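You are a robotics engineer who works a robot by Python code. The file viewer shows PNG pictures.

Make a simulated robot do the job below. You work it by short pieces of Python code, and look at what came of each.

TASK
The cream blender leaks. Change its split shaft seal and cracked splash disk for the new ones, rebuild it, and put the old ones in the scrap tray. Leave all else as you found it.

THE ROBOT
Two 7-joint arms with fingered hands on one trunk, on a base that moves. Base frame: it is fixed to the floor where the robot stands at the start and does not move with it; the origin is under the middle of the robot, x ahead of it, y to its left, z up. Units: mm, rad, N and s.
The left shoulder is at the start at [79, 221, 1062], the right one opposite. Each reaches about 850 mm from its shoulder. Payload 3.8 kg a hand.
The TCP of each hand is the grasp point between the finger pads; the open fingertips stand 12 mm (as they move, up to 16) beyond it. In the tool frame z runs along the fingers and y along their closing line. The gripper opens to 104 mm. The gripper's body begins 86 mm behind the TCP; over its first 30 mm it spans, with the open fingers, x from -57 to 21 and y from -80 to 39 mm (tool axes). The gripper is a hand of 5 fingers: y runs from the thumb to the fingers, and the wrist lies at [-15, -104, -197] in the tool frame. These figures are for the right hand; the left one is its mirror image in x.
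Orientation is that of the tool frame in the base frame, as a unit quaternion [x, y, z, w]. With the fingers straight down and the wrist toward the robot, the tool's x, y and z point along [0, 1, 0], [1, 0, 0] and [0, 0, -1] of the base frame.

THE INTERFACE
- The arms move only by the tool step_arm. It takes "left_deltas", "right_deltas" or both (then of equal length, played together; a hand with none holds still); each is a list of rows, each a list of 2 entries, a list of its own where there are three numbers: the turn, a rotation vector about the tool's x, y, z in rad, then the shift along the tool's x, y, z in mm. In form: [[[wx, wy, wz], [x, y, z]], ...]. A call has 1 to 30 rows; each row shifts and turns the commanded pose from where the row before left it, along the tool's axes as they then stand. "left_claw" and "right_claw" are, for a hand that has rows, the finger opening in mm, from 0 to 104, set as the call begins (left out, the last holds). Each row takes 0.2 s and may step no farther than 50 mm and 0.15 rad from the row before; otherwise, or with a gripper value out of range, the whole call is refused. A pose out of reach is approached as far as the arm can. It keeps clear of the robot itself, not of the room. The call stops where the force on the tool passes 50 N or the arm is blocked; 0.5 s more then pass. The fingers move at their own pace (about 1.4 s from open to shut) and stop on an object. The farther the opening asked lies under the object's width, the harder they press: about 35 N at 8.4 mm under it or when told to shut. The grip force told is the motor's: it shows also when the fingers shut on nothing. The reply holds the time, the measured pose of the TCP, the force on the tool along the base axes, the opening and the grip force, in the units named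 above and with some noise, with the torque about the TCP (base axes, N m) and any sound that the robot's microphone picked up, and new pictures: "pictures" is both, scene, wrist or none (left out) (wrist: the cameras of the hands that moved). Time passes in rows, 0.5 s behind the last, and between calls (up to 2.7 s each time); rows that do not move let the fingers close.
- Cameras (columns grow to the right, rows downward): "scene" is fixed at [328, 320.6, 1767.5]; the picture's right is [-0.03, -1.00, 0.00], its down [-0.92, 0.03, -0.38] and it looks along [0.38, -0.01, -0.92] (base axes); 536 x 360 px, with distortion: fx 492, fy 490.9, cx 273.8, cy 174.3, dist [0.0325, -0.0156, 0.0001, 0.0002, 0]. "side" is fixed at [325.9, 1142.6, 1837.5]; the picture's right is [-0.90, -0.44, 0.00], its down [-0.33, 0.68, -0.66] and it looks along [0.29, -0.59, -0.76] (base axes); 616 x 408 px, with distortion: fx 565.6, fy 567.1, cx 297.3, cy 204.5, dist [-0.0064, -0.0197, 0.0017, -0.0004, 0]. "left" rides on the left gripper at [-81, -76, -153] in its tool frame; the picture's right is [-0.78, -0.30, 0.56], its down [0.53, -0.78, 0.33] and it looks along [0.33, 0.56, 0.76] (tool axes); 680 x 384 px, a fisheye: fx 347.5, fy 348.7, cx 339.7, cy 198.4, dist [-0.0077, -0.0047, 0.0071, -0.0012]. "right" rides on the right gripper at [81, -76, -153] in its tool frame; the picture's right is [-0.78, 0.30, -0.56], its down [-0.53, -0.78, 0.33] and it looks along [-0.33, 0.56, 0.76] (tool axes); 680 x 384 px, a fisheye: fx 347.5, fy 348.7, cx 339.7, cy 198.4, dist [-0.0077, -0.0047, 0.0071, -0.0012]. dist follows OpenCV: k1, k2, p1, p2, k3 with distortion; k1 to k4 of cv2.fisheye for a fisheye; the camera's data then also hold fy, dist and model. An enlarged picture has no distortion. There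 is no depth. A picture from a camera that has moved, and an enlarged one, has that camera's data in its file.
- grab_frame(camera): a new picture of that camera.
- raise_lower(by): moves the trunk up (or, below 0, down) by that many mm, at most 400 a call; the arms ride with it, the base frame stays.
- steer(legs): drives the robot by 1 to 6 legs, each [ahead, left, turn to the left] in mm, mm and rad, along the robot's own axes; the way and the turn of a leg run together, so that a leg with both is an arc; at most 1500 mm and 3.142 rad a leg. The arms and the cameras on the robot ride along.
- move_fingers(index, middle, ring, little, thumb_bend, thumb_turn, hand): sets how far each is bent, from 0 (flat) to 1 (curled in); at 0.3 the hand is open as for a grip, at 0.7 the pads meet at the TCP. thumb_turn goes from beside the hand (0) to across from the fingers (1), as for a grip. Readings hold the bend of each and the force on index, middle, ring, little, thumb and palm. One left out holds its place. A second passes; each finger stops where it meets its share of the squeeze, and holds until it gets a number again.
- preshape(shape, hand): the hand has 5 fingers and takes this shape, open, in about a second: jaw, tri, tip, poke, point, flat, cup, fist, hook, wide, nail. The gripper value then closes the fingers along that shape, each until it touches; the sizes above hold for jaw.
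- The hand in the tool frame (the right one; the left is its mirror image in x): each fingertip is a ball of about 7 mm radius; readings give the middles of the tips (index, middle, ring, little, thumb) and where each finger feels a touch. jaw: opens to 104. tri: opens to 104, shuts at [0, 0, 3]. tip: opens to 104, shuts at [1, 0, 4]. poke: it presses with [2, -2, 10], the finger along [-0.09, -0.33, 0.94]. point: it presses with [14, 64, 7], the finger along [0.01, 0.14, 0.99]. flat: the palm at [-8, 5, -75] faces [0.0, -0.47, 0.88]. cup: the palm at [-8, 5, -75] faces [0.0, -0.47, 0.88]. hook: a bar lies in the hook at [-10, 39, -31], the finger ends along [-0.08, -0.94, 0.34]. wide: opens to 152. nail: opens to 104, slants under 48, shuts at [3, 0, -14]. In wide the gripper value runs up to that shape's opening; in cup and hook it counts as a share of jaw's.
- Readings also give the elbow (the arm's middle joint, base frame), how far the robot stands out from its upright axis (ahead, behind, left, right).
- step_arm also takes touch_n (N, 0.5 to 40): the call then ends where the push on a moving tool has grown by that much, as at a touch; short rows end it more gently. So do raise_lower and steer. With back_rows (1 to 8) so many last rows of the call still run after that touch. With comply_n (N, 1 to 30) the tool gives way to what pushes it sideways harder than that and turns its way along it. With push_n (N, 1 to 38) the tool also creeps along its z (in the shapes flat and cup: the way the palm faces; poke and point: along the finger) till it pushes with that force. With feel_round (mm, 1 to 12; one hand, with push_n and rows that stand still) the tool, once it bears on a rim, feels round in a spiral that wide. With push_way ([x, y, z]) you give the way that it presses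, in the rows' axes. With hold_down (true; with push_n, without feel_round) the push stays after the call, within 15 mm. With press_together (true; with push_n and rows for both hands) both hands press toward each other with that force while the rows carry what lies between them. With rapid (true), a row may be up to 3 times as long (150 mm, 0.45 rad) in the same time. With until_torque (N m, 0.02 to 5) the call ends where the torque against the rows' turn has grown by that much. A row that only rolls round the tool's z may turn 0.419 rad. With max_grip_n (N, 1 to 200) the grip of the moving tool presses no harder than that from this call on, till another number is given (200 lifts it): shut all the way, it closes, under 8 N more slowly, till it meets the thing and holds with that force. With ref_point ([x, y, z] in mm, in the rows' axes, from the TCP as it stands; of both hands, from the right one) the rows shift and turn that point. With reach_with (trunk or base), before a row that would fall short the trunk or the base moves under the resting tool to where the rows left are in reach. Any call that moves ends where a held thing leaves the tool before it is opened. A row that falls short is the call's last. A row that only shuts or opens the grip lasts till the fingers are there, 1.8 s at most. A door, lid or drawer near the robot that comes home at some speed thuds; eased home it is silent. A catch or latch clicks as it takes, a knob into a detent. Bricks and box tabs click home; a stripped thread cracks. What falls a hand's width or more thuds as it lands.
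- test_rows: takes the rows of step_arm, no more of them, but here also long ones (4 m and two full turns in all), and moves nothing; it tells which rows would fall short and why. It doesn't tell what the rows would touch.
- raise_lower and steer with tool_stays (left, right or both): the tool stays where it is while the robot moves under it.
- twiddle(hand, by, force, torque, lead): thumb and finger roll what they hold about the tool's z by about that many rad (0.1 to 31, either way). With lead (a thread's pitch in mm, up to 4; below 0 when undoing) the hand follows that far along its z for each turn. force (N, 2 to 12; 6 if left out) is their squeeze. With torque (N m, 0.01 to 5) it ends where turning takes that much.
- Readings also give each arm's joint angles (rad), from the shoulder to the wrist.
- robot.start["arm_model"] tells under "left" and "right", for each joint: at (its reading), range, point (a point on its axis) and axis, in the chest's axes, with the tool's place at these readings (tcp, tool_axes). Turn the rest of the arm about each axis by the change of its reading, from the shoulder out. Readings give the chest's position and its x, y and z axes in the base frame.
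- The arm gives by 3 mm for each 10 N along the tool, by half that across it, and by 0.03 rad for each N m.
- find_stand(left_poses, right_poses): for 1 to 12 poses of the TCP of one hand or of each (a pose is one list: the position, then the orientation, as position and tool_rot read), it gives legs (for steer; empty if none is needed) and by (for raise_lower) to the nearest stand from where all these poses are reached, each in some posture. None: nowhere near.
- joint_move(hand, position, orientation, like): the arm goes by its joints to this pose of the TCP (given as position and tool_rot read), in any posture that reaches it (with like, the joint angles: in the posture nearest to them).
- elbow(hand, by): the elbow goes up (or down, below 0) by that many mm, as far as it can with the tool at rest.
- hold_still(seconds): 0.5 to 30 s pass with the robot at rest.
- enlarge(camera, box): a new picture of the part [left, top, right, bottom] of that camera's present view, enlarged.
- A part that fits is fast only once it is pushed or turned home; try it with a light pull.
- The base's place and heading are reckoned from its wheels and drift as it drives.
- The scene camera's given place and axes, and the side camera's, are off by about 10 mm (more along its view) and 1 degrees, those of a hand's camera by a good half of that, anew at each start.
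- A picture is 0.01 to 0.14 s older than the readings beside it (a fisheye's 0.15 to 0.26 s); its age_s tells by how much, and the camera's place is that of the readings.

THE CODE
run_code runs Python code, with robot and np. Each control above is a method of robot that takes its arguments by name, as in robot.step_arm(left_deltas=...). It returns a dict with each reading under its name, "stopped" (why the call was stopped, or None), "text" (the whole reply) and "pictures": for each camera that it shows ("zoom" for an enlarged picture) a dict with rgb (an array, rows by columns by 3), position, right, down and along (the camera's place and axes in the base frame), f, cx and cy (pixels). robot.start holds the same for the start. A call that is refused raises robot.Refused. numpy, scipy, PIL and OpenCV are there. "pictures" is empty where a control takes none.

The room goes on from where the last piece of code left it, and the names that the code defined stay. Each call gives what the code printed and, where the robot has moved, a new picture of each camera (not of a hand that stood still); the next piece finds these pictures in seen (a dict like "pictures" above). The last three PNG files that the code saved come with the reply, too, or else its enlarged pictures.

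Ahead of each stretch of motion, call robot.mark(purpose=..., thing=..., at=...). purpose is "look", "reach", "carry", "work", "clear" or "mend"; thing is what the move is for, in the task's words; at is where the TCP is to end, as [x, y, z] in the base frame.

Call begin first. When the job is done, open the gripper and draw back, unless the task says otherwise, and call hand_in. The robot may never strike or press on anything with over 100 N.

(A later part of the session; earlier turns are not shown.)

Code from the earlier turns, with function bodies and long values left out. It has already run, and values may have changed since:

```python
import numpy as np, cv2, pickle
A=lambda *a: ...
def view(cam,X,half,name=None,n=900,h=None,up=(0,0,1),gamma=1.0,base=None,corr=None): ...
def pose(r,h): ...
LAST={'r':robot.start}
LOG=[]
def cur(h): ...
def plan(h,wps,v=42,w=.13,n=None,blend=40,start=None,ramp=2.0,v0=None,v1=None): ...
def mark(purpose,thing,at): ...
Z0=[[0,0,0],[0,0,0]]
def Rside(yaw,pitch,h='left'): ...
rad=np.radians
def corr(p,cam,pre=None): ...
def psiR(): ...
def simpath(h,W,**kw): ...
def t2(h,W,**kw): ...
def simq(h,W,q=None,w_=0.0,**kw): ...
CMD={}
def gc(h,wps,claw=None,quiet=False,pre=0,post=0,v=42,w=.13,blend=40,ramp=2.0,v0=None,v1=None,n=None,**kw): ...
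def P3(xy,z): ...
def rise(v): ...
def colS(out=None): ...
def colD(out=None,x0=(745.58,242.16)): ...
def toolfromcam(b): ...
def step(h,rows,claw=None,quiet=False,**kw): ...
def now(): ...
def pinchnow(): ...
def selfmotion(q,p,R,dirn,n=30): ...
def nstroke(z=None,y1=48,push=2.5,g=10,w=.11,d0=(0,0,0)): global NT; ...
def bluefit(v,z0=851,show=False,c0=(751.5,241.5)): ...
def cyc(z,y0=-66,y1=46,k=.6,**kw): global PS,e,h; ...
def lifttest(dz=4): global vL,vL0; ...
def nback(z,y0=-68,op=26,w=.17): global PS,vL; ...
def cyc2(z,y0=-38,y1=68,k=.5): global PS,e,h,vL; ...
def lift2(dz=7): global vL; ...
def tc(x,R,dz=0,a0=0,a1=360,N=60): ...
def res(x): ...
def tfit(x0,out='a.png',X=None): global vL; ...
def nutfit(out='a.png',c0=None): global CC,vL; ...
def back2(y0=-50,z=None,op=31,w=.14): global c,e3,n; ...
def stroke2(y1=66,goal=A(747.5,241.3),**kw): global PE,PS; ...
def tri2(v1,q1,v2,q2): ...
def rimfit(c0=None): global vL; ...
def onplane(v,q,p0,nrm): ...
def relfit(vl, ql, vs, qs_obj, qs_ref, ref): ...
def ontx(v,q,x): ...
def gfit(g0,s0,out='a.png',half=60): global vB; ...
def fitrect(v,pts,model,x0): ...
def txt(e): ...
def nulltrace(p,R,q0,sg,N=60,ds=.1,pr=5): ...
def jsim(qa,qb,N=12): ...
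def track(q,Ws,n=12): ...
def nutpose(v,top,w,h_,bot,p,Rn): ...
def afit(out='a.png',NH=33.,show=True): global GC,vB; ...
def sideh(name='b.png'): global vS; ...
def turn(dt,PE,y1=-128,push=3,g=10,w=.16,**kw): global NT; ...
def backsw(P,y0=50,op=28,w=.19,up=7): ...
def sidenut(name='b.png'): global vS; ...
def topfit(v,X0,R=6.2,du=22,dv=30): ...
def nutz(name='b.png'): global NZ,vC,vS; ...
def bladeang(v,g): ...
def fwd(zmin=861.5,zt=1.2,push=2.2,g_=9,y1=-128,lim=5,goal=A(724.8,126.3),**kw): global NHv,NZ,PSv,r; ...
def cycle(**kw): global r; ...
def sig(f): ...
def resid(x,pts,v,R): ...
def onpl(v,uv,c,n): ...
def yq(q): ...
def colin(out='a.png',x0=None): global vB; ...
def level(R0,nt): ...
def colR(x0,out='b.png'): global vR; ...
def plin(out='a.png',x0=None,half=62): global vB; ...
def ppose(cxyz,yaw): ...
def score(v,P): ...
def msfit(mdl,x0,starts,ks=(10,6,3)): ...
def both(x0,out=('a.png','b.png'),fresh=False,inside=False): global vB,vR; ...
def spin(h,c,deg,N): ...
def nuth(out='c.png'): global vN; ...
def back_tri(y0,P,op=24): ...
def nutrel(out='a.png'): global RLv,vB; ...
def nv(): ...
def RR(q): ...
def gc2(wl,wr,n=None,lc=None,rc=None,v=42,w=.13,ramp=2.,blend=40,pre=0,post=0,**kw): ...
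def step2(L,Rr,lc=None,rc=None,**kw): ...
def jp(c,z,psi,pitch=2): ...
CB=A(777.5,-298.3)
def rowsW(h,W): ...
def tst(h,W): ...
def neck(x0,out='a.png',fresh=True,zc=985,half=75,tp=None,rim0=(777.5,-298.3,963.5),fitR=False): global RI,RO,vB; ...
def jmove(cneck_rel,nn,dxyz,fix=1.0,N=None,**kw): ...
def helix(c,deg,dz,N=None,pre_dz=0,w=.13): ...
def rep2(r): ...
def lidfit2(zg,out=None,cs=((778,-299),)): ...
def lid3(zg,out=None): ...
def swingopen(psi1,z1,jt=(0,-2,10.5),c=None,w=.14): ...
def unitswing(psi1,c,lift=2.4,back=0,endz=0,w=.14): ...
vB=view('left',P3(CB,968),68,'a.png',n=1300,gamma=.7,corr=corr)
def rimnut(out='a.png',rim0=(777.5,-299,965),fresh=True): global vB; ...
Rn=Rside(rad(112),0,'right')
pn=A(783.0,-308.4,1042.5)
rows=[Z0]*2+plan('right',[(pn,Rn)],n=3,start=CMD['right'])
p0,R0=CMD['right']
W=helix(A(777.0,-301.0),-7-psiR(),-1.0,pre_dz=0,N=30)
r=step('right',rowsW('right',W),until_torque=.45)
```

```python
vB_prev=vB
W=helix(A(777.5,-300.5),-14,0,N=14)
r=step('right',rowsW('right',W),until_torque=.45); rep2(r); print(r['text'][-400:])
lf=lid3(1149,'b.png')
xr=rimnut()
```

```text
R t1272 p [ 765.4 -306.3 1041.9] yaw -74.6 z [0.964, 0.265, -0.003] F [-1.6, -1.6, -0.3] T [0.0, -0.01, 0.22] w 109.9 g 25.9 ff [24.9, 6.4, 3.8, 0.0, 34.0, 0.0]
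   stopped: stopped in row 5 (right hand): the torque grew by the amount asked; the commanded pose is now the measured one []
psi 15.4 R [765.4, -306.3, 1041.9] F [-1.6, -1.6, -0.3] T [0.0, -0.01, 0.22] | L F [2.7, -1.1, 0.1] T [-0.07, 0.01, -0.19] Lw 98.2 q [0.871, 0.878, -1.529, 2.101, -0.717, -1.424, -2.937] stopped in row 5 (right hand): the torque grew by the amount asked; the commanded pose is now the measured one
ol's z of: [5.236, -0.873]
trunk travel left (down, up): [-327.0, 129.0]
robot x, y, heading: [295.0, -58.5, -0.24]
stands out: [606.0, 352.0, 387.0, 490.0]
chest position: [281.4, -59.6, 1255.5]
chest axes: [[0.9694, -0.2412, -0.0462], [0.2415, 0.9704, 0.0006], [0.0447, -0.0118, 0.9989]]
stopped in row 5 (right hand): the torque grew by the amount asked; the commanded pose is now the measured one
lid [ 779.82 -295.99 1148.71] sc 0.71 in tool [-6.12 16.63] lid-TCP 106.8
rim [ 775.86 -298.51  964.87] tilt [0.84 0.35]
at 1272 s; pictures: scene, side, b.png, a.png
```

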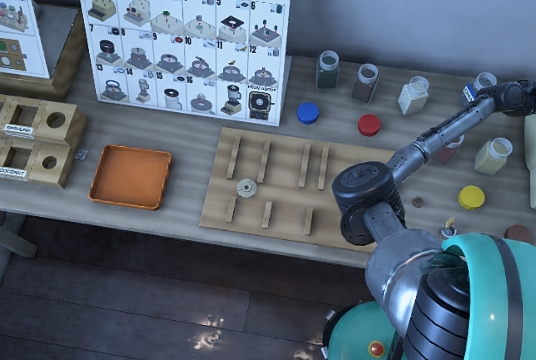

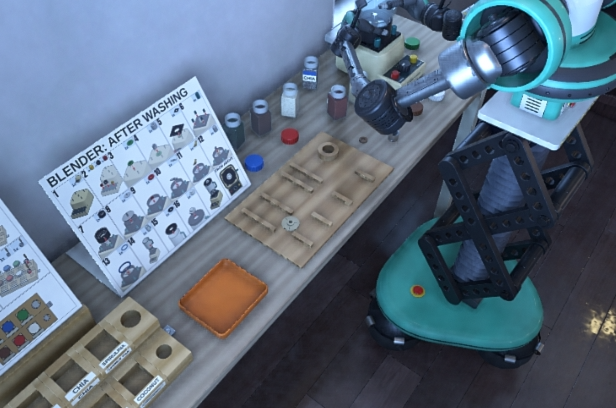

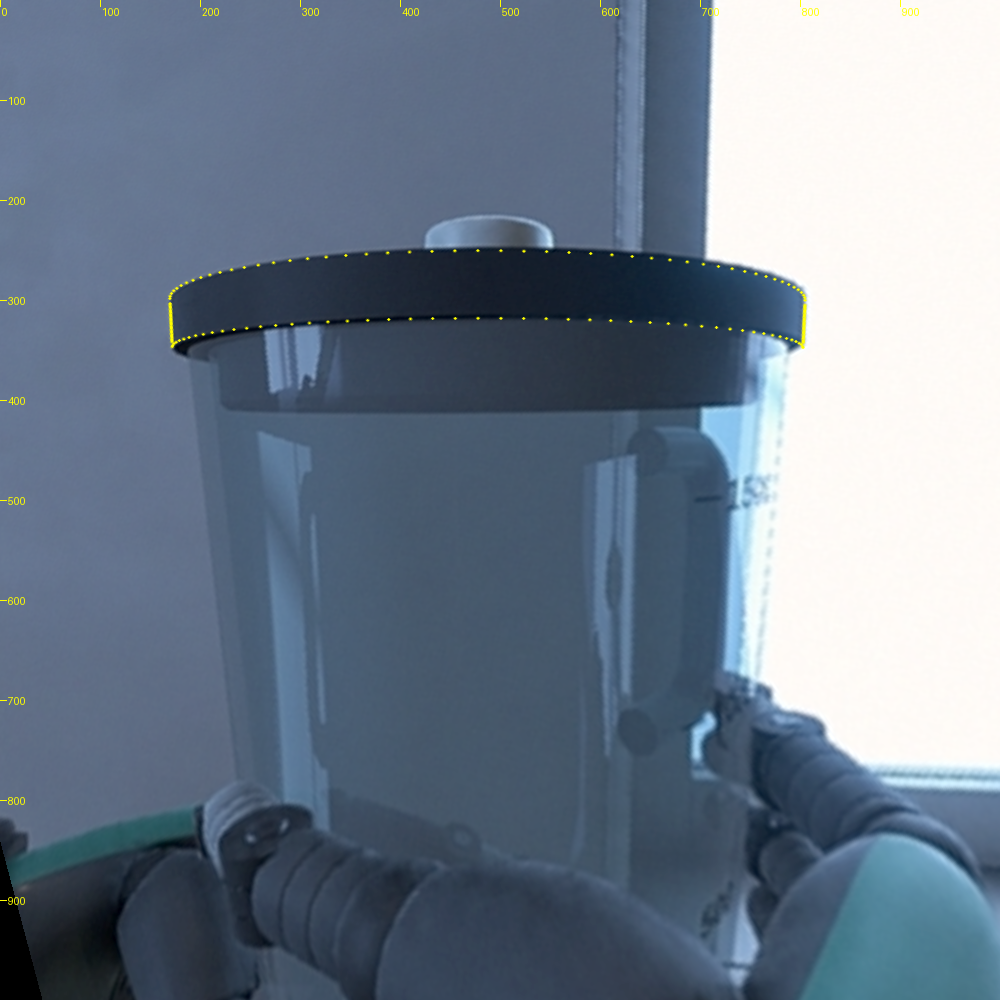

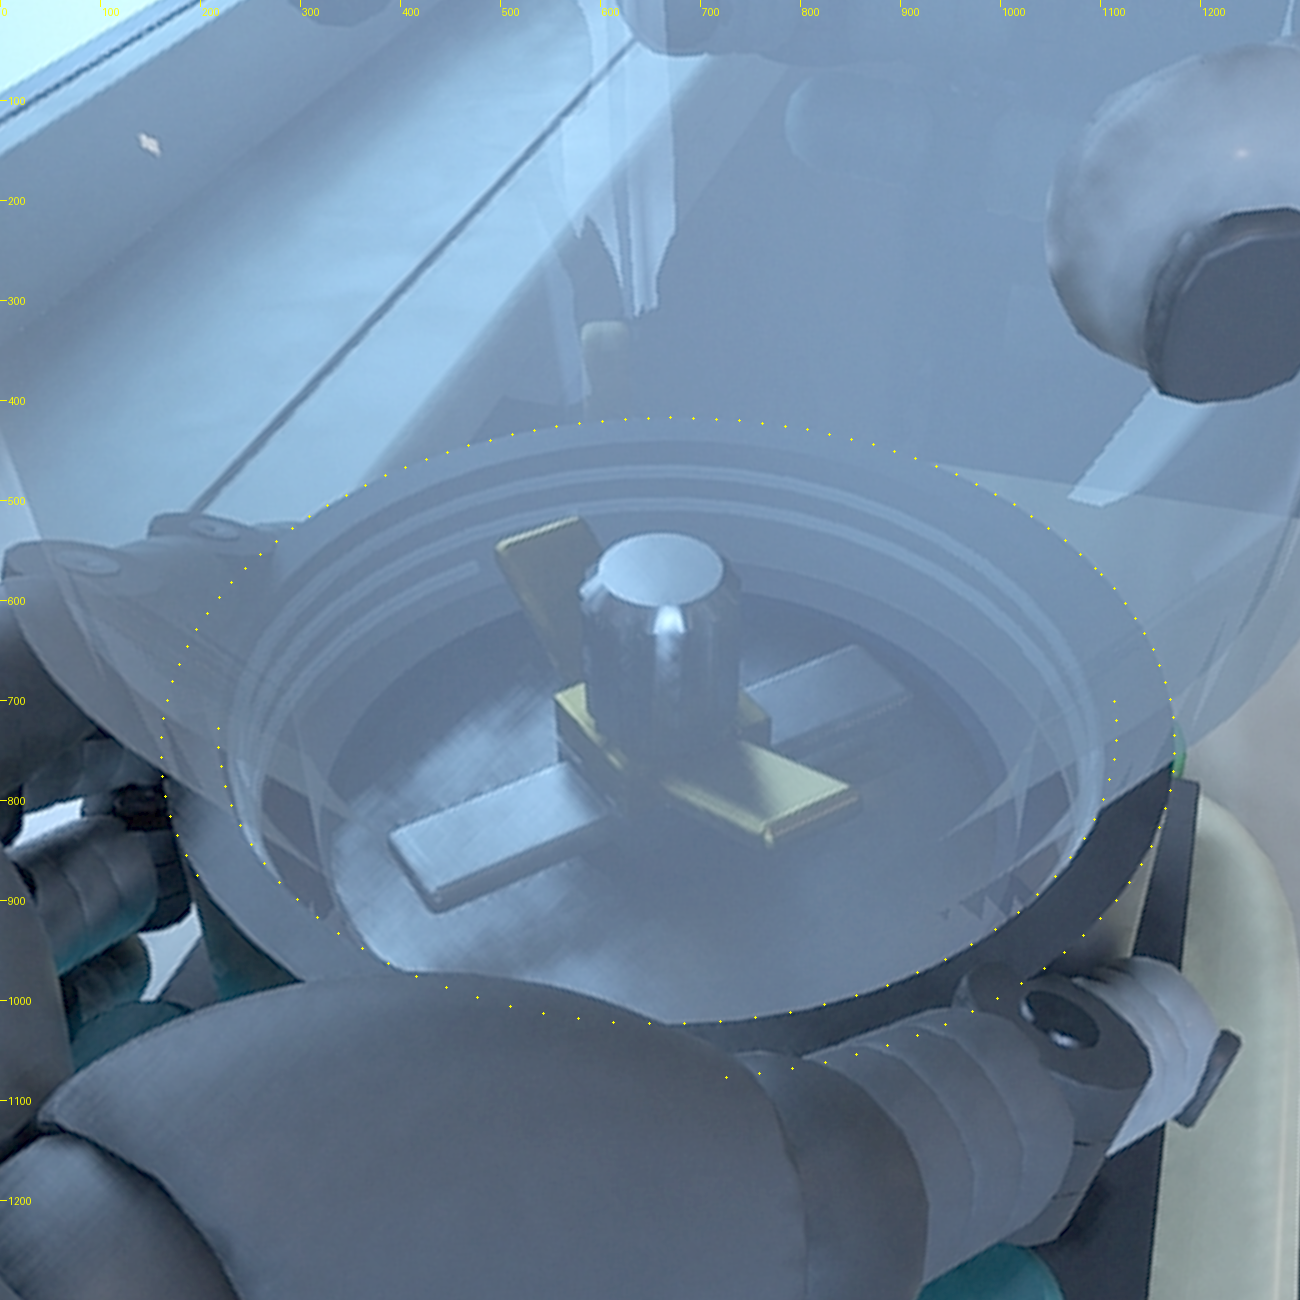

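```python
for i in list(range(12,27))+list(range(60,72)):
    r=LOG[i]; p,R=pose(r,'left'); print(i,r['time_s'],p,R[:,2],r['left_gripper_width'],r['left_shape'],r['left_bend'],r['left_wrist_force'],r['left_finger forces'],(r['stopped'] or '')[:30])
p,R=cur('left')
print([np.round(p+R@A(t),1) for t in LAST['r']['left_fingertips']],LAST['r']['left_finger forces'],LAST['r'].get('left_touch'))
```

```text
12 27.5 [ 802.6 -159.4  967.4] [-0.08 -0.44 -0.89] 0.0 point [0.28, 1.0, 1.0, 1.0, 0.98, 0.87] [-0.1, 0.0, -0.1] [0.0, 0.0, 0.0, 0.0, 0.0, 0.0] 
13 28.5 [ 800.7 -181.8  950.5] [-0.08 -0.45 -0.89] 0.0 point [0.28, 1.0, 1.0, 1.0, 0.98, 0.87] [-0.8, 0.2, 0.5] [0.0, 0.1, 0.0, 0.0, 0.0, 0.1] 
14 31.1 [ 801.  -192.2  939.1] [-0.08 -0.45 -0.89] 95.9 point [0.29, 1.0, 1.0, 1.0, 0.98, 0.87] [0.2, 0.7, 1.0] [2.1, 0.0, 0.0, 0.0, 0.1, 0.1] stopped in row 9 (left hand): 
15 33.2 [ 802.1 -195.3  943. ] [-0.07 -0.45 -0.89] 95.9 point [0.3, 1.0, 1.0, 1.0, 0.98, 0.87] [-0.4, 0.9, -1.6] [1.9, 0.0, 0.1, 0.0, 0.0, 0.0] stopped in row 7 (left hand): 
16 35.0 [ 802.8 -195.4  937.8] [-0.08 -0.48 -0.88] 0.1 point [0.28, 1.0, 1.0, 1.0, 0.98, 0.87] [0.3, 12.3, 12.3] [19.0, 0.0, 0.0, 0.0, 0.1, 0.0] 
17 37.2 [ 802.6 -197.1  940.6] [-0.09 -0.5  -0.86] 96.1 point [0.31, 1.0, 1.0, 1.0, 0.98, 0.87] [-0.6, 1.9, 4.3] [4.3, 0.0, 0.0, 0.0, 0.0, 0.0] stopped in row 7 (right hand):
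18 39.3 [ 782.8 -196.   939.3] [-0.09 -0.49 -0.87] 96.1 point [0.3, 1.0, 1.0, 1.0, 0.98, 0.87] [-0.6, 2.6, 1.1] [1.9, 0.0, 0.1, 0.1, 0.0, 0.0] 
19 41.2 [ 782.7 -197.7  942. ] [-0.09 -0.48 -0.87] 96.1 point [0.3, 1.0, 1.0, 1.0, 0.98, 0.87] [-0.4, 1.4, -0.7] [1.9, 0.1, 0.1, 0.0, 0.0, 0.1] 
20 42.7 [ 783.3 -197.9  932. ] [-0.09 -0.51 -0.86] 0.0 point [0.26, 1.0, 1.0, 1.0, 0.98, 0.87] [-0.2, 8.1, 7.9] [11.7, 0.0, 0.1, 0.1, 0.1, 0.0] 
21 46.5 [ 804.9 -197.8  979. ] [-0.24 -0.9  -0.37] 95.9 point [0.29, 1.0, 1.0, 1.0, 0.98, 0.87] [-0.3, 0.0, 0.0] [0.0, 0.0, 0.0, 0.1, 0.0, 0.0] 
22 47.4 [ 804.9 -197.8  978.9] [-0.24 -0.9  -0.37] 126.8 wide [0.15, 0.21, 0.21, 0.14, 0.0, 0.82] [0.4, -0.1, -0.5] [0.0, 0.0, 0.1, 0.0, 0.0, 0.0] 
23 49.5 [ 787.6 -281.8  963. ] [-0.44 -0.83 -0.34] 128.1 wide [0.24, 0.24, 0.22, 0.15, 0.0, 1.0] [-0.1, -0.5, -0.1] [0.0, 0.0, 0.0, 0.0, 0.1, 0.0] 
24 51.0 [ 779.5 -296.7  959.5] [-0.45 -0.83 -0.34] 128.0 wide [0.24, 0.24, 0.22, 0.15, 0.0, 1.0] [-0.1, 0.6, -0.1] [0.0, 0.0, 0.0, 0.0, 0.0, 0.1] 
25 52.4 [ 779.2 -295.7  958.5] [-0.45 -0.83 -0.34] 97.7 wide [0.31, 0.33, 0.34, 0.3, 0.3, 0.97] [0.3, 3.4, 0.4] [25.5, 8.9, 4.3, 1.9, 43.9, 0.0] 
26 55.1 [ 778.6 -299.5  966.4] [-0.44 -0.83 -0.34] 94.1 wide [0.32, 0.34, 0.36, 0.33, 0.35, 0.93] [-11.1, 3.1, 22.2] [22.2, 7.2, 2.6, 0.2, 44.6, 0.1] 
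60 137.4 [ 779.8 -294.1  951.1] [-0.43 -0.82 -0.37] 94.4 wide [0.33, 0.34, 0.35, 0.33, 0.35, 0.98] [0.5, 2.7, 0.0] [18.7, 9.1, 5.0, 4.5, 37.1, 0.1] 
61 138.6 [ 781.6 -294.5  951. ] [-0.43 -0.82 -0.37] 94.5 wide [0.33, 0.34, 0.36, 0.33, 0.36, 0.96] [1.7, 1.4, 0.2] [17.3, 9.0, 5.0, 2.4, 31.9, 0.0] 
62 142.1 [ 781.4 -294.6  950.5] [-0.43 -0.82 -0.37] 94.3 wide [0.33, 0.34, 0.36, 0.32, 0.36, 0.98] [2.6, 0.1, 0.4] [17.5, 10.1, 5.8, 2.7, 33.0, 0.0] 
63 143.1 [ 781.2 -294.6  950.5] [-0.43 -0.82 -0.37] 93.7 wide [0.34, 0.34, 0.35, 0.32, 0.36, 0.98] [2.5, 1.1, 0.4] [17.5, 10.6, 5.8, 2.3, 32.9, 0.1] 
64 145.3 [ 781.4 -294.5  950.7] [-0.43 -0.82 -0.37] 94.0 wide [0.34, 0.34, 0.35, 0.33, 0.36, 0.97] [2.1, 0.2, 1.3] [17.5, 10.3, 5.4, 1.7, 32.3, 0.0] stopped in row 9 (right hand):
65 146.5 [ 781.4 -294.5  950.7] [-0.43 -0.82 -0.37] 93.9 wide [0.34, 0.34, 0.35, 0.34, 0.36, 0.97] [3.3, -0.1, 0.0] [16.3, 10.1, 5.6, 2.0, 31.2, 0.1] 
66 148.4 [ 781.3 -294.3  950.7] [-0.43 -0.82 -0.37] 95.5 wide [0.33, 0.33, 0.35, 0.31, 0.36, 0.98] [2.9, 1.8, 0.3] [16.6, 9.9, 6.0, 0.0, 31.2, 0.0] 
67 152.8 [ 781.3 -294.1  950.6] [-0.43 -0.82 -0.37] 95.4 wide [0.32, 0.33, 0.36, 0.31, 0.36, 0.97] [2.3, 2.1, 0.4] [16.9, 9.9, 6.0, 0.0, 31.9, 0.0] 
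68 154.3 [ 780.4 -292.3  974.5] [-0.43 -0.82 -0.37] 95.5 wide [0.32, 0.33, 0.35, 0.31, 0.3, 0.98] [-0.1, 0.3, -3.1] [16.3, 10.0, 6.0, 0.0, 32.5, 0.0] 
69 158.8 [743.1 252.1 867. ] [ 0.47 -0.81 -0.35] 95.4 wide [0.33, 0.34, 0.36, 0.31, 0.36, 0.97] [-0.2, 0.8, -2.3] [15.9, 9.1, 5.0, 0.0, 30.3, 0.1] 
70 160.8 [742.9 249.8 855.9] [ 0.47 -0.81 -0.35] 95.5 wide [0.33, 0.34, 0.36, 0.31, 0.36, 0.97] [-0.3, 0.8, -0.7] [16.0, 9.5, 5.5, 0.1, 30.7, 0.1] stopped in row 8 (left hand): 
71 162.5 [742.8 249.8 855.5] [ 0.47 -0.81 -0.35] 128.8 wide [0.24, 0.23, 0.22, 0.15, 0.0, 1.0] [0.3, -0.4, -0.1] [0.0, 0.1, 0.0, 0.0, 0.1, 0.1] 
[array([ 823.4, -326.2,  955.2]), array([ 825.1, -321.8,  938.9]), array([ 828.1, -312.9,  923.7]), array([ 844.1, -293. ,  918.3]), array([ 726.4, -268. ,  949.4])] [21.9, 7.9, 5.7, 0.1, 35.0, 0.0] [[-8.3, 49.6, -16.1], [11.5, 51.5, 4.8], [27.0, 50.1, 0.8], None, [-0.8, -48.8, -10.8]]
at 1272 s; pictures: none, as the robot has not moved
```

```python
print(CMD['left'][0],cur('left')[0],CMD['right'][0])
pL,RL=CMD['left']
WL=[(A(780.5,-293.0,961),RL),(A(787.6,-281.0,964),RL),(A(805,-198,985),Rside(rad(-110),rad(25),'left'))]
Lr=[Z0]*2+plan('left',WL,v=26,w=.1,blend=10,start=CMD['left'])
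Wr=helix(A(777.8,-300.0),-8-psiR(),0,N=7); Rr=[Z0]*3+rowsW('right',Wr)
n=max(len(Lr),len(Rr)); print(len(Lr),len(Rr)); Lr+=[Z0]*(n-len(Lr)); Rr+=[Z0]*(n-len(Rr))
print(robot.test_rows(left_deltas=Lr,right_deltas=Rr)['text'][:300])
for pp,RR_ in simpath('left',WL,v=26,w=.1,blend=10,start=CMD['left']): print(pp)
```

```text
[ 777.9 -296.6  952. ] [ 776.3 -294.3  950.4] [ 765.97 -306.14 1041.9 ]
9 10
every row is in reach
left fingertips at the last pose, as now bent (base frame): [[860.0, -221.0, 988.0], [861.0, -216.0, 972.0], [864.0, -206.0, 958.0], [876.0, -184.0, 953.0], [756.0, -177.0, 982.0]]
right fingertips at the last pose, as now bent (base frame): [[757.0, -360.0, 1048.0], [758.0, -3
[ 776.3 -294.3  950.4]
[ 777.89 -292.21  955.26]
[ 785.54 -279.87  962.18]
[ 791.41 -259.24  967.44]
[ 796.54 -238.39  972.74]
[ 801.68 -217.54  978.05]
[ 805.53 -201.9   982.02]
[ 806.81 -196.69  983.35]
at 1272 s; pictures: scene, side
```

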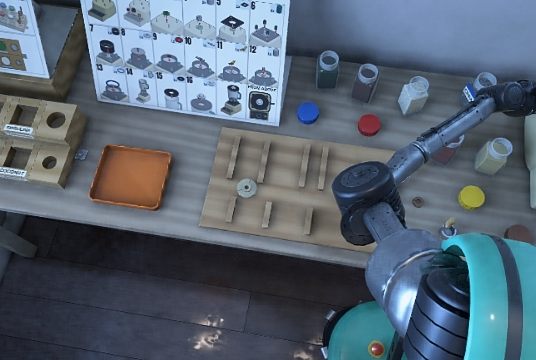

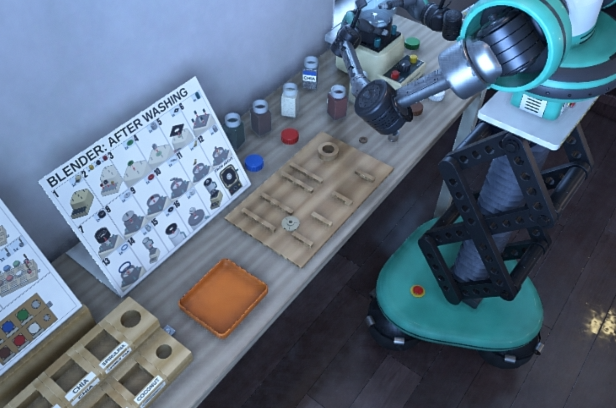

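```python
WL=[(A(780.8,-293.0,962),RL),(A(788.5,-279.0,965),RL),(A(810,-200,987),Rside(rad(-112),rad(26),'left'))]
Lr=[Z0]*3+plan('left',WL,v=24,w=.1,blend=10,start=CMD['left'])
Rr=[Z0]*3+rowsW('right',Wr)
n=max(len(Lr),len(Rr)); Lr+=[Z0]*(n-len(Lr)); Rr+=[Z0]*(n-len(Rr))
mark('clear','blender collar',WL[-1][0])
r=step2(Lr,Rr,lc=130); rep2(r)
lf=lid3(1149,'b.png')
vB=view('left',P3(CB,960),100,'a.png',n=1200,gamma=.6,corr=corr)
```

```text
L t1276 p [ 812.4 -198.7  984.4] yaw -23.9 z [-0.365, -0.82, -0.441] F [0.5, -0.1, 0.4] T [0.02, 0.0, 0.01] w 130.9 g 0.1 ff [0.0, 0.1, 0.0, 0.0, 0.0, 0.1]
R t1276 p [ 761.9 -300.6 1041.9] yaw -98.4 z [0.989, -0.145, -0.001] F [-3.4, -3.8, 0.6] T [-0.05, 0.02, 0.17] w 108.7 g 26.3 ff [26.3, 6.3, 4.5, 0.1, 34.3, 0.0]
psi -8.4 R [761.9, -300.6, 1041.9] F [-3.4, -3.8, 0.6] T [-0.05, 0.02, 0.17] | L F [0.5, -0.1, 0.4] T [0.02, 0.0, 0.01] Lw 130.9 q [0.93, 0.553, -1.567, 1.922, -0.623, -1.955, -3.009] None
lid [ 781.57 -296.47 1148.5 ] sc 0.62 in tool [-6.94 18.86] lid-TCP 106.6
at 1276 s; pictures: scene, right, left, side, b.png, a.png
```

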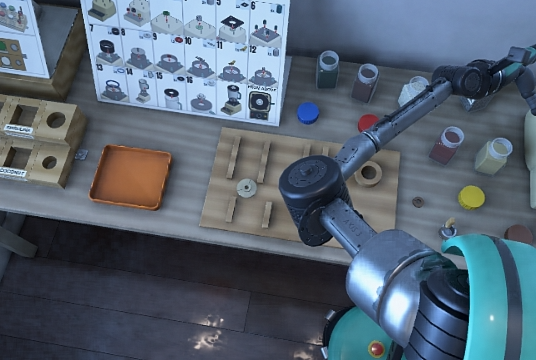

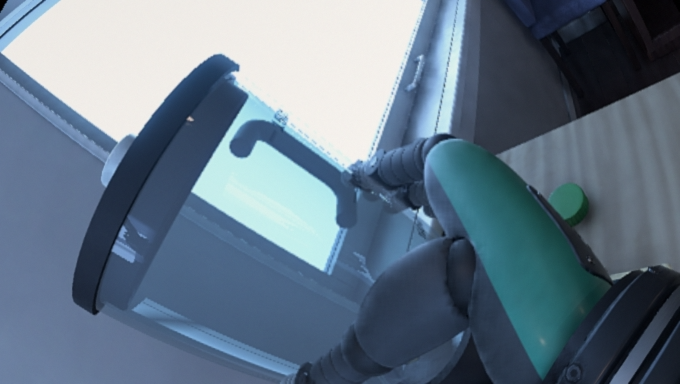

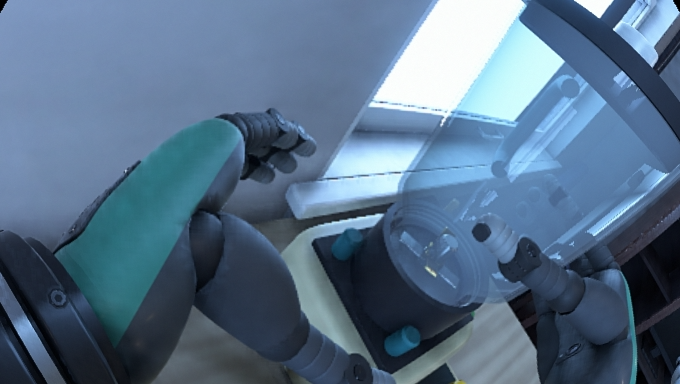

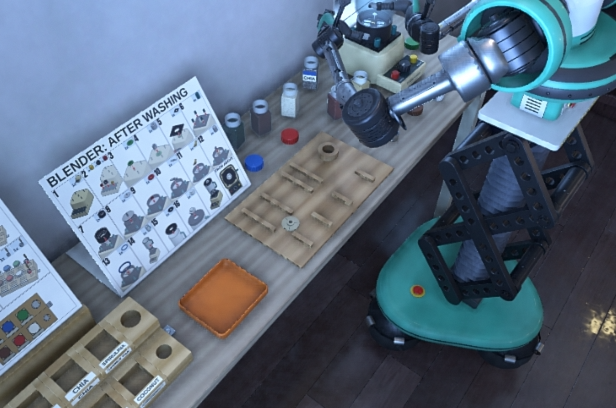

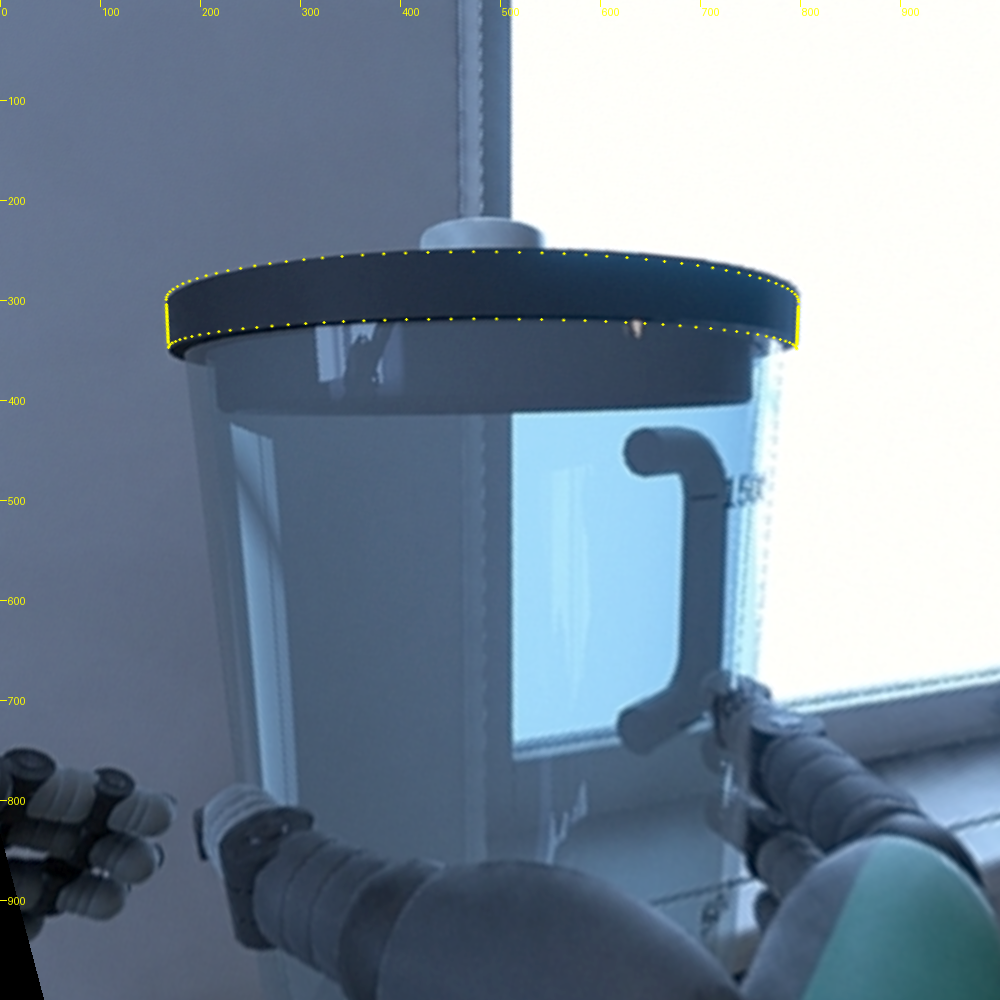

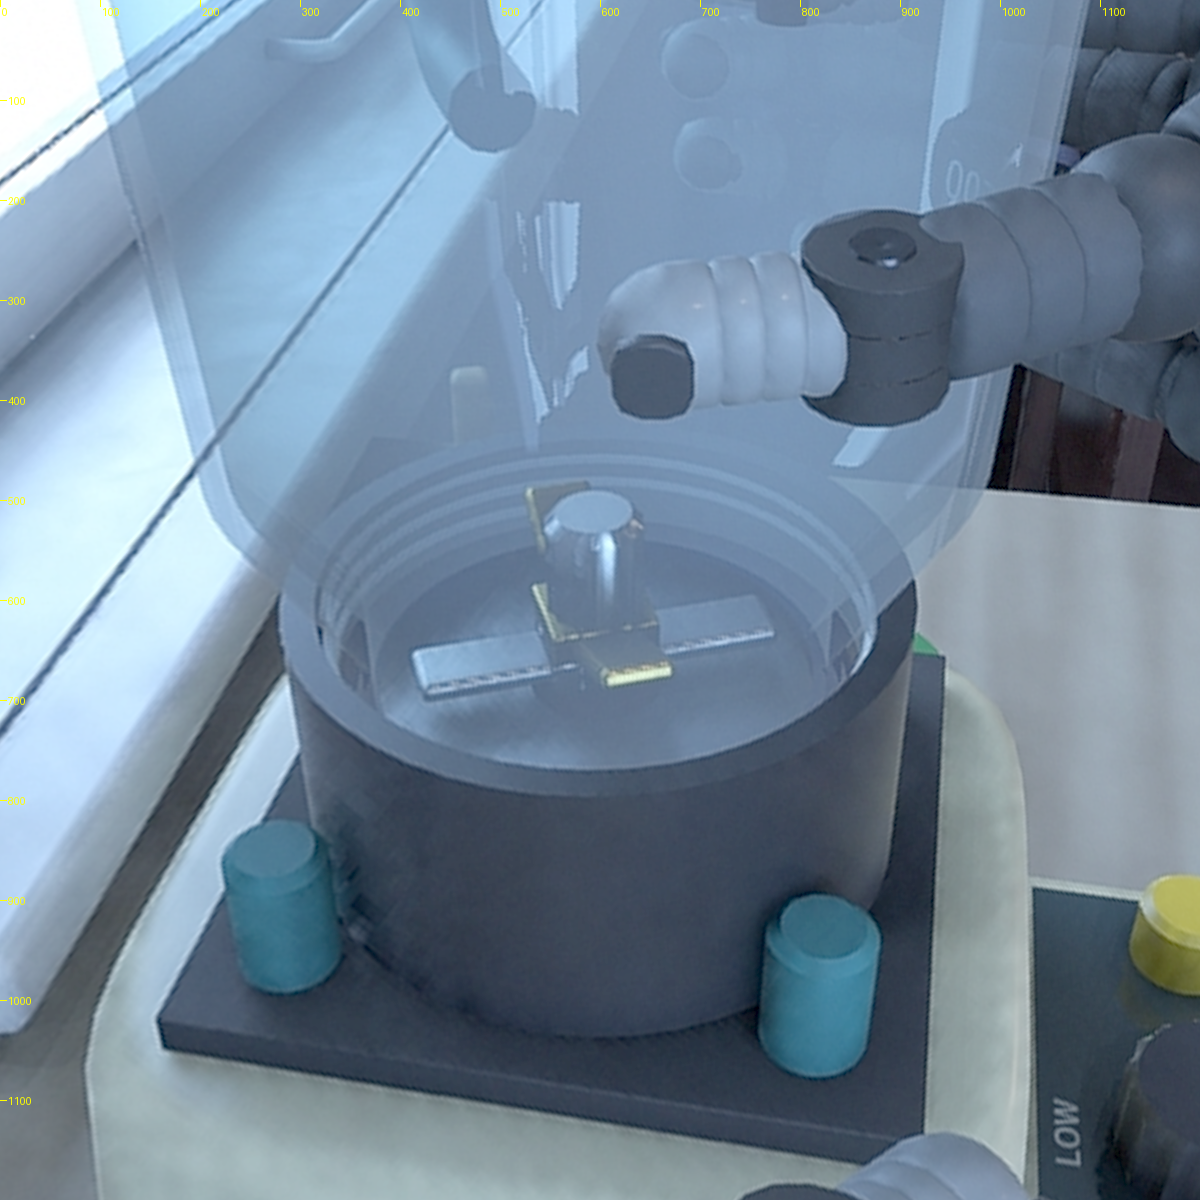

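```python
p0,R0=CMD['right']; print(p0)
for W in ([(p0-R0[:,2]*75+A(0,-2,2),R0),(A(630,-345,1060),Rside(rad(12),rad(5),'right'))],
          [(p0-R0[:,2]*75+A(0,-2,2),R0),(A(620,-390,1065),Rside(rad(25),rad(8),'right'))],
          [(p0-R0[:,2]*80+A(0,-2,2),Rside(rad(-3),0,'right')),(A(625,-370,1065),Rside(rad(20),rad(10),'right'))]):
    print(t2('right',W,v=28,w=.1,blend=25)); print(simq('right',W,v=28,w=.1,blend=25)[::3])
```

```text
[ 764.5  -300.95 1041.9 ]
(9, 'right hand would fall short: row 3, 4 (row 3: joint 6, 7 at its end (1 is at the shoulder); short by 22.0 mm and 0.0 rad; the last pose is in reach with the trunk moved b')
[[ 0.94  0.55 -1.58  1.92 -0.62 -1.96 -3.    0.06]
 [ 0.87  0.61 -1.6   2.07 -0.71 -2.01 -3.   25.94]
 [ 0.91  0.92 -1.74  2.37 -0.74 -1.91 -2.99  0.  ]
 [ 0.94  1.26 -1.83  2.51 -0.8  -1.62 -2.91 18.79]]
(11, 'right hand would fall short: row 3 (row 3: joint 6, 7 at its end (1 is at the shoulder); short by 26.0 mm and 0.0 rad; the last pose is in reach with the trunk moved by 5')
[[ 0.94  0.55 -1.58  1.92 -0.62 -1.96 -3.    0.06]
 [ 0.86  0.62 -1.6   2.08 -0.72 -2.01 -3.   29.03]
 [ 0.92  0.98 -1.74  2.38 -0.73 -1.84 -2.97  0.  ]
 [ 0.99  1.51 -1.82  2.51 -0.84 -1.26 -2.81 23.52]]
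(10, 'right hand would fall short: row 8, 9, 10 (row 8: joint 4 at its end (1 is at the shoulder); short by 14.0 mm and 0.052 rad; the last pose is in reach with the trunk move')
[[ 0.94  0.55 -1.58  1.92 -0.62 -1.96 -3.    0.06]
 [ 0.91  0.65 -1.65  2.1  -0.69 -2.01 -3.    1.19]
 [ 0.91  1.   -1.74  2.4  -0.73 -1.81 -2.98  0.  ]
 [ 0.99  1.51 -1.8   2.51 -0.76 -1.3  -2.89 60.48]]
at 1276 s; pictures: scene, side
```

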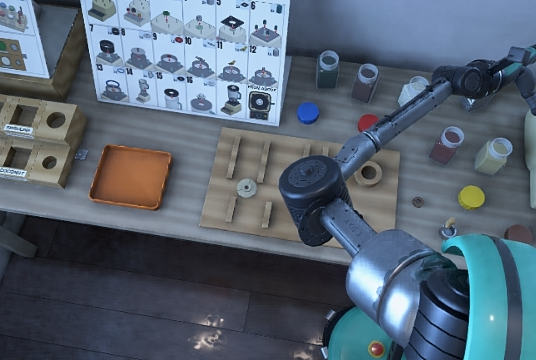

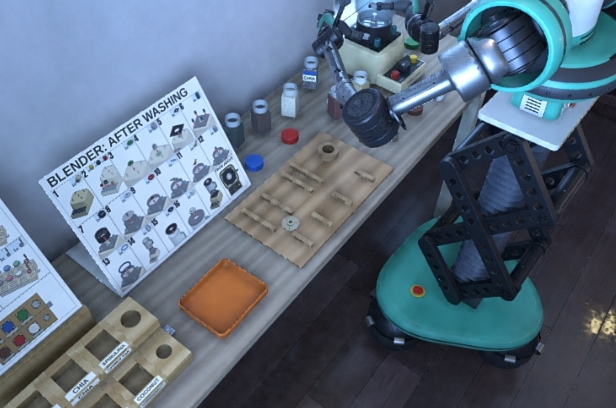

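```python
def pol(ps,d,z,pitch=0,lat=-3):
    R=Rside(rad(ps),rad(pitch),'right'); a=A(np.cos(rad(ps)),np.sin(rad(ps))); return (P3(A(778.5,-299.5)-a*d-R[:2,1]*lat,z),R)
for W in ([pol(-1,40,1043),pol(10,80,1046),pol(26,130,1052),pol(42,180,1060)],
          [pol(0,40,1043),pol(12,80,1046),pol(32,130,1052),pol(52,180,1060)]):
    print([np.round(w[0]) for w in W],t2('right',W,v=28,w=.11,blend=25)); print(simq('right',W,v=28,w=.11,blend=25)[::2])
```

```text
[array([ 738., -302., 1043.]), array([ 700., -316., 1046.]), array([ 663., -359., 1052.]), array([ 647., -422., 1060.])] (10, 'every row is in reach')
[[ 0.94  0.55 -1.58  1.92 -0.62 -1.96 -3.    0.06]
 [ 0.93  0.68 -1.62  2.06 -0.65 -1.89 -2.98  0.  ]
 [ 0.95  0.98 -1.73  2.28 -0.75 -1.66 -2.89  0.  ]
 [ 0.99  1.32 -1.81  2.38 -0.91 -1.28 -2.7   0.  ]
 [ 1.04  1.6  -1.82  2.31 -1.22 -0.87 -2.33  0.  ]
 [ 1.05  1.68 -1.79  2.23 -1.49 -0.72 -2.03  0.  ]]
[array([ 738., -302., 1043.]), array([ 701., -319., 1046.]), array([ 670., -371., 1052.]), array([ 670., -443., 1060.])] (12, 'every row is in reach')
[[ 0.94  0.55 -1.58  1.92 -0.62 -1.96 -3.    0.06]
 [ 0.93  0.67 -1.62  2.04 -0.65 -1.88 -2.98  0.  ]
 [ 0.95  0.94 -1.71  2.25 -0.73 -1.67 -2.9   0.  ]
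 [ 0.99  1.24 -1.79  2.34 -0.86 -1.32 -2.74  0.  ]
 [ 1.04  1.49 -1.81  2.31 -1.1  -0.94 -2.46  0.  ]
 [ 1.09  1.61 -1.77  2.13 -1.57 -0.66 -1.91  0.  ]
 [ 1.1   1.62 -1.74  2.01 -1.91 -0.62 -1.54  0.  ]]
at 1276 s; pictures: scene, side
```

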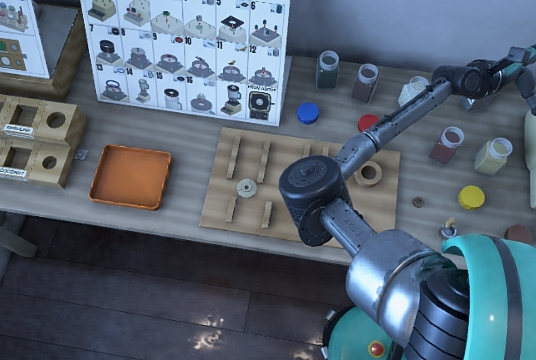

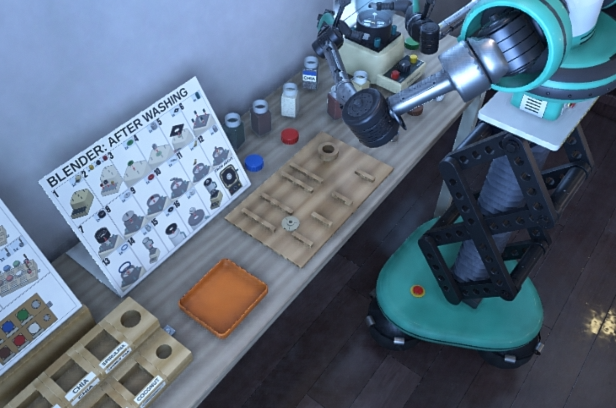

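```python
W=[pol(-1,40,1043),pol(10,80,1046),pol(26,130,1052),pol(42,185,1060)]
mark('clear','blender jar',W[-1][0])
r=gc('right',W,claw=145,pre=3,v=28,w=.11,blend=25); rep2(r)
vB=view('left',P3(CB,1030),150,'a.png',n=1200,gamma=.6,corr=corr)
vR=view('right',P3(CB,1030),160,'b.png',n=1200,gamma=.6,corr=corr)
vS=view('side',P3(CB,940),90,'c.png',n=900,gamma=.6,corr=corr)
```

```text
R t1280 p [ 640.9 -425.2 1059.3] yaw -48.4 z [0.748, 0.664, -0.001] F [-0.6, 0.0, -0.1] T [0.0, -0.02, 0.01] w 144.3 g 0.0 ff [0.0, 0.0, 0.1, 0.1, 0.0, 0.0]
psi 41.6 R [640.9, -425.2, 1059.3] F [-0.6, 0.0, -0.1] T [0.0, -0.02, 0.01] | L F [0.4, 0.1, 0.0] T [0.02, -0.04, 0.01] Lw 130.9 q [0.981, 1.703, -1.735, 2.238, -1.496, -0.74, -2.018] None
at 1280 s; pictures: scene, right, side, a.png, b.png, c.png
```

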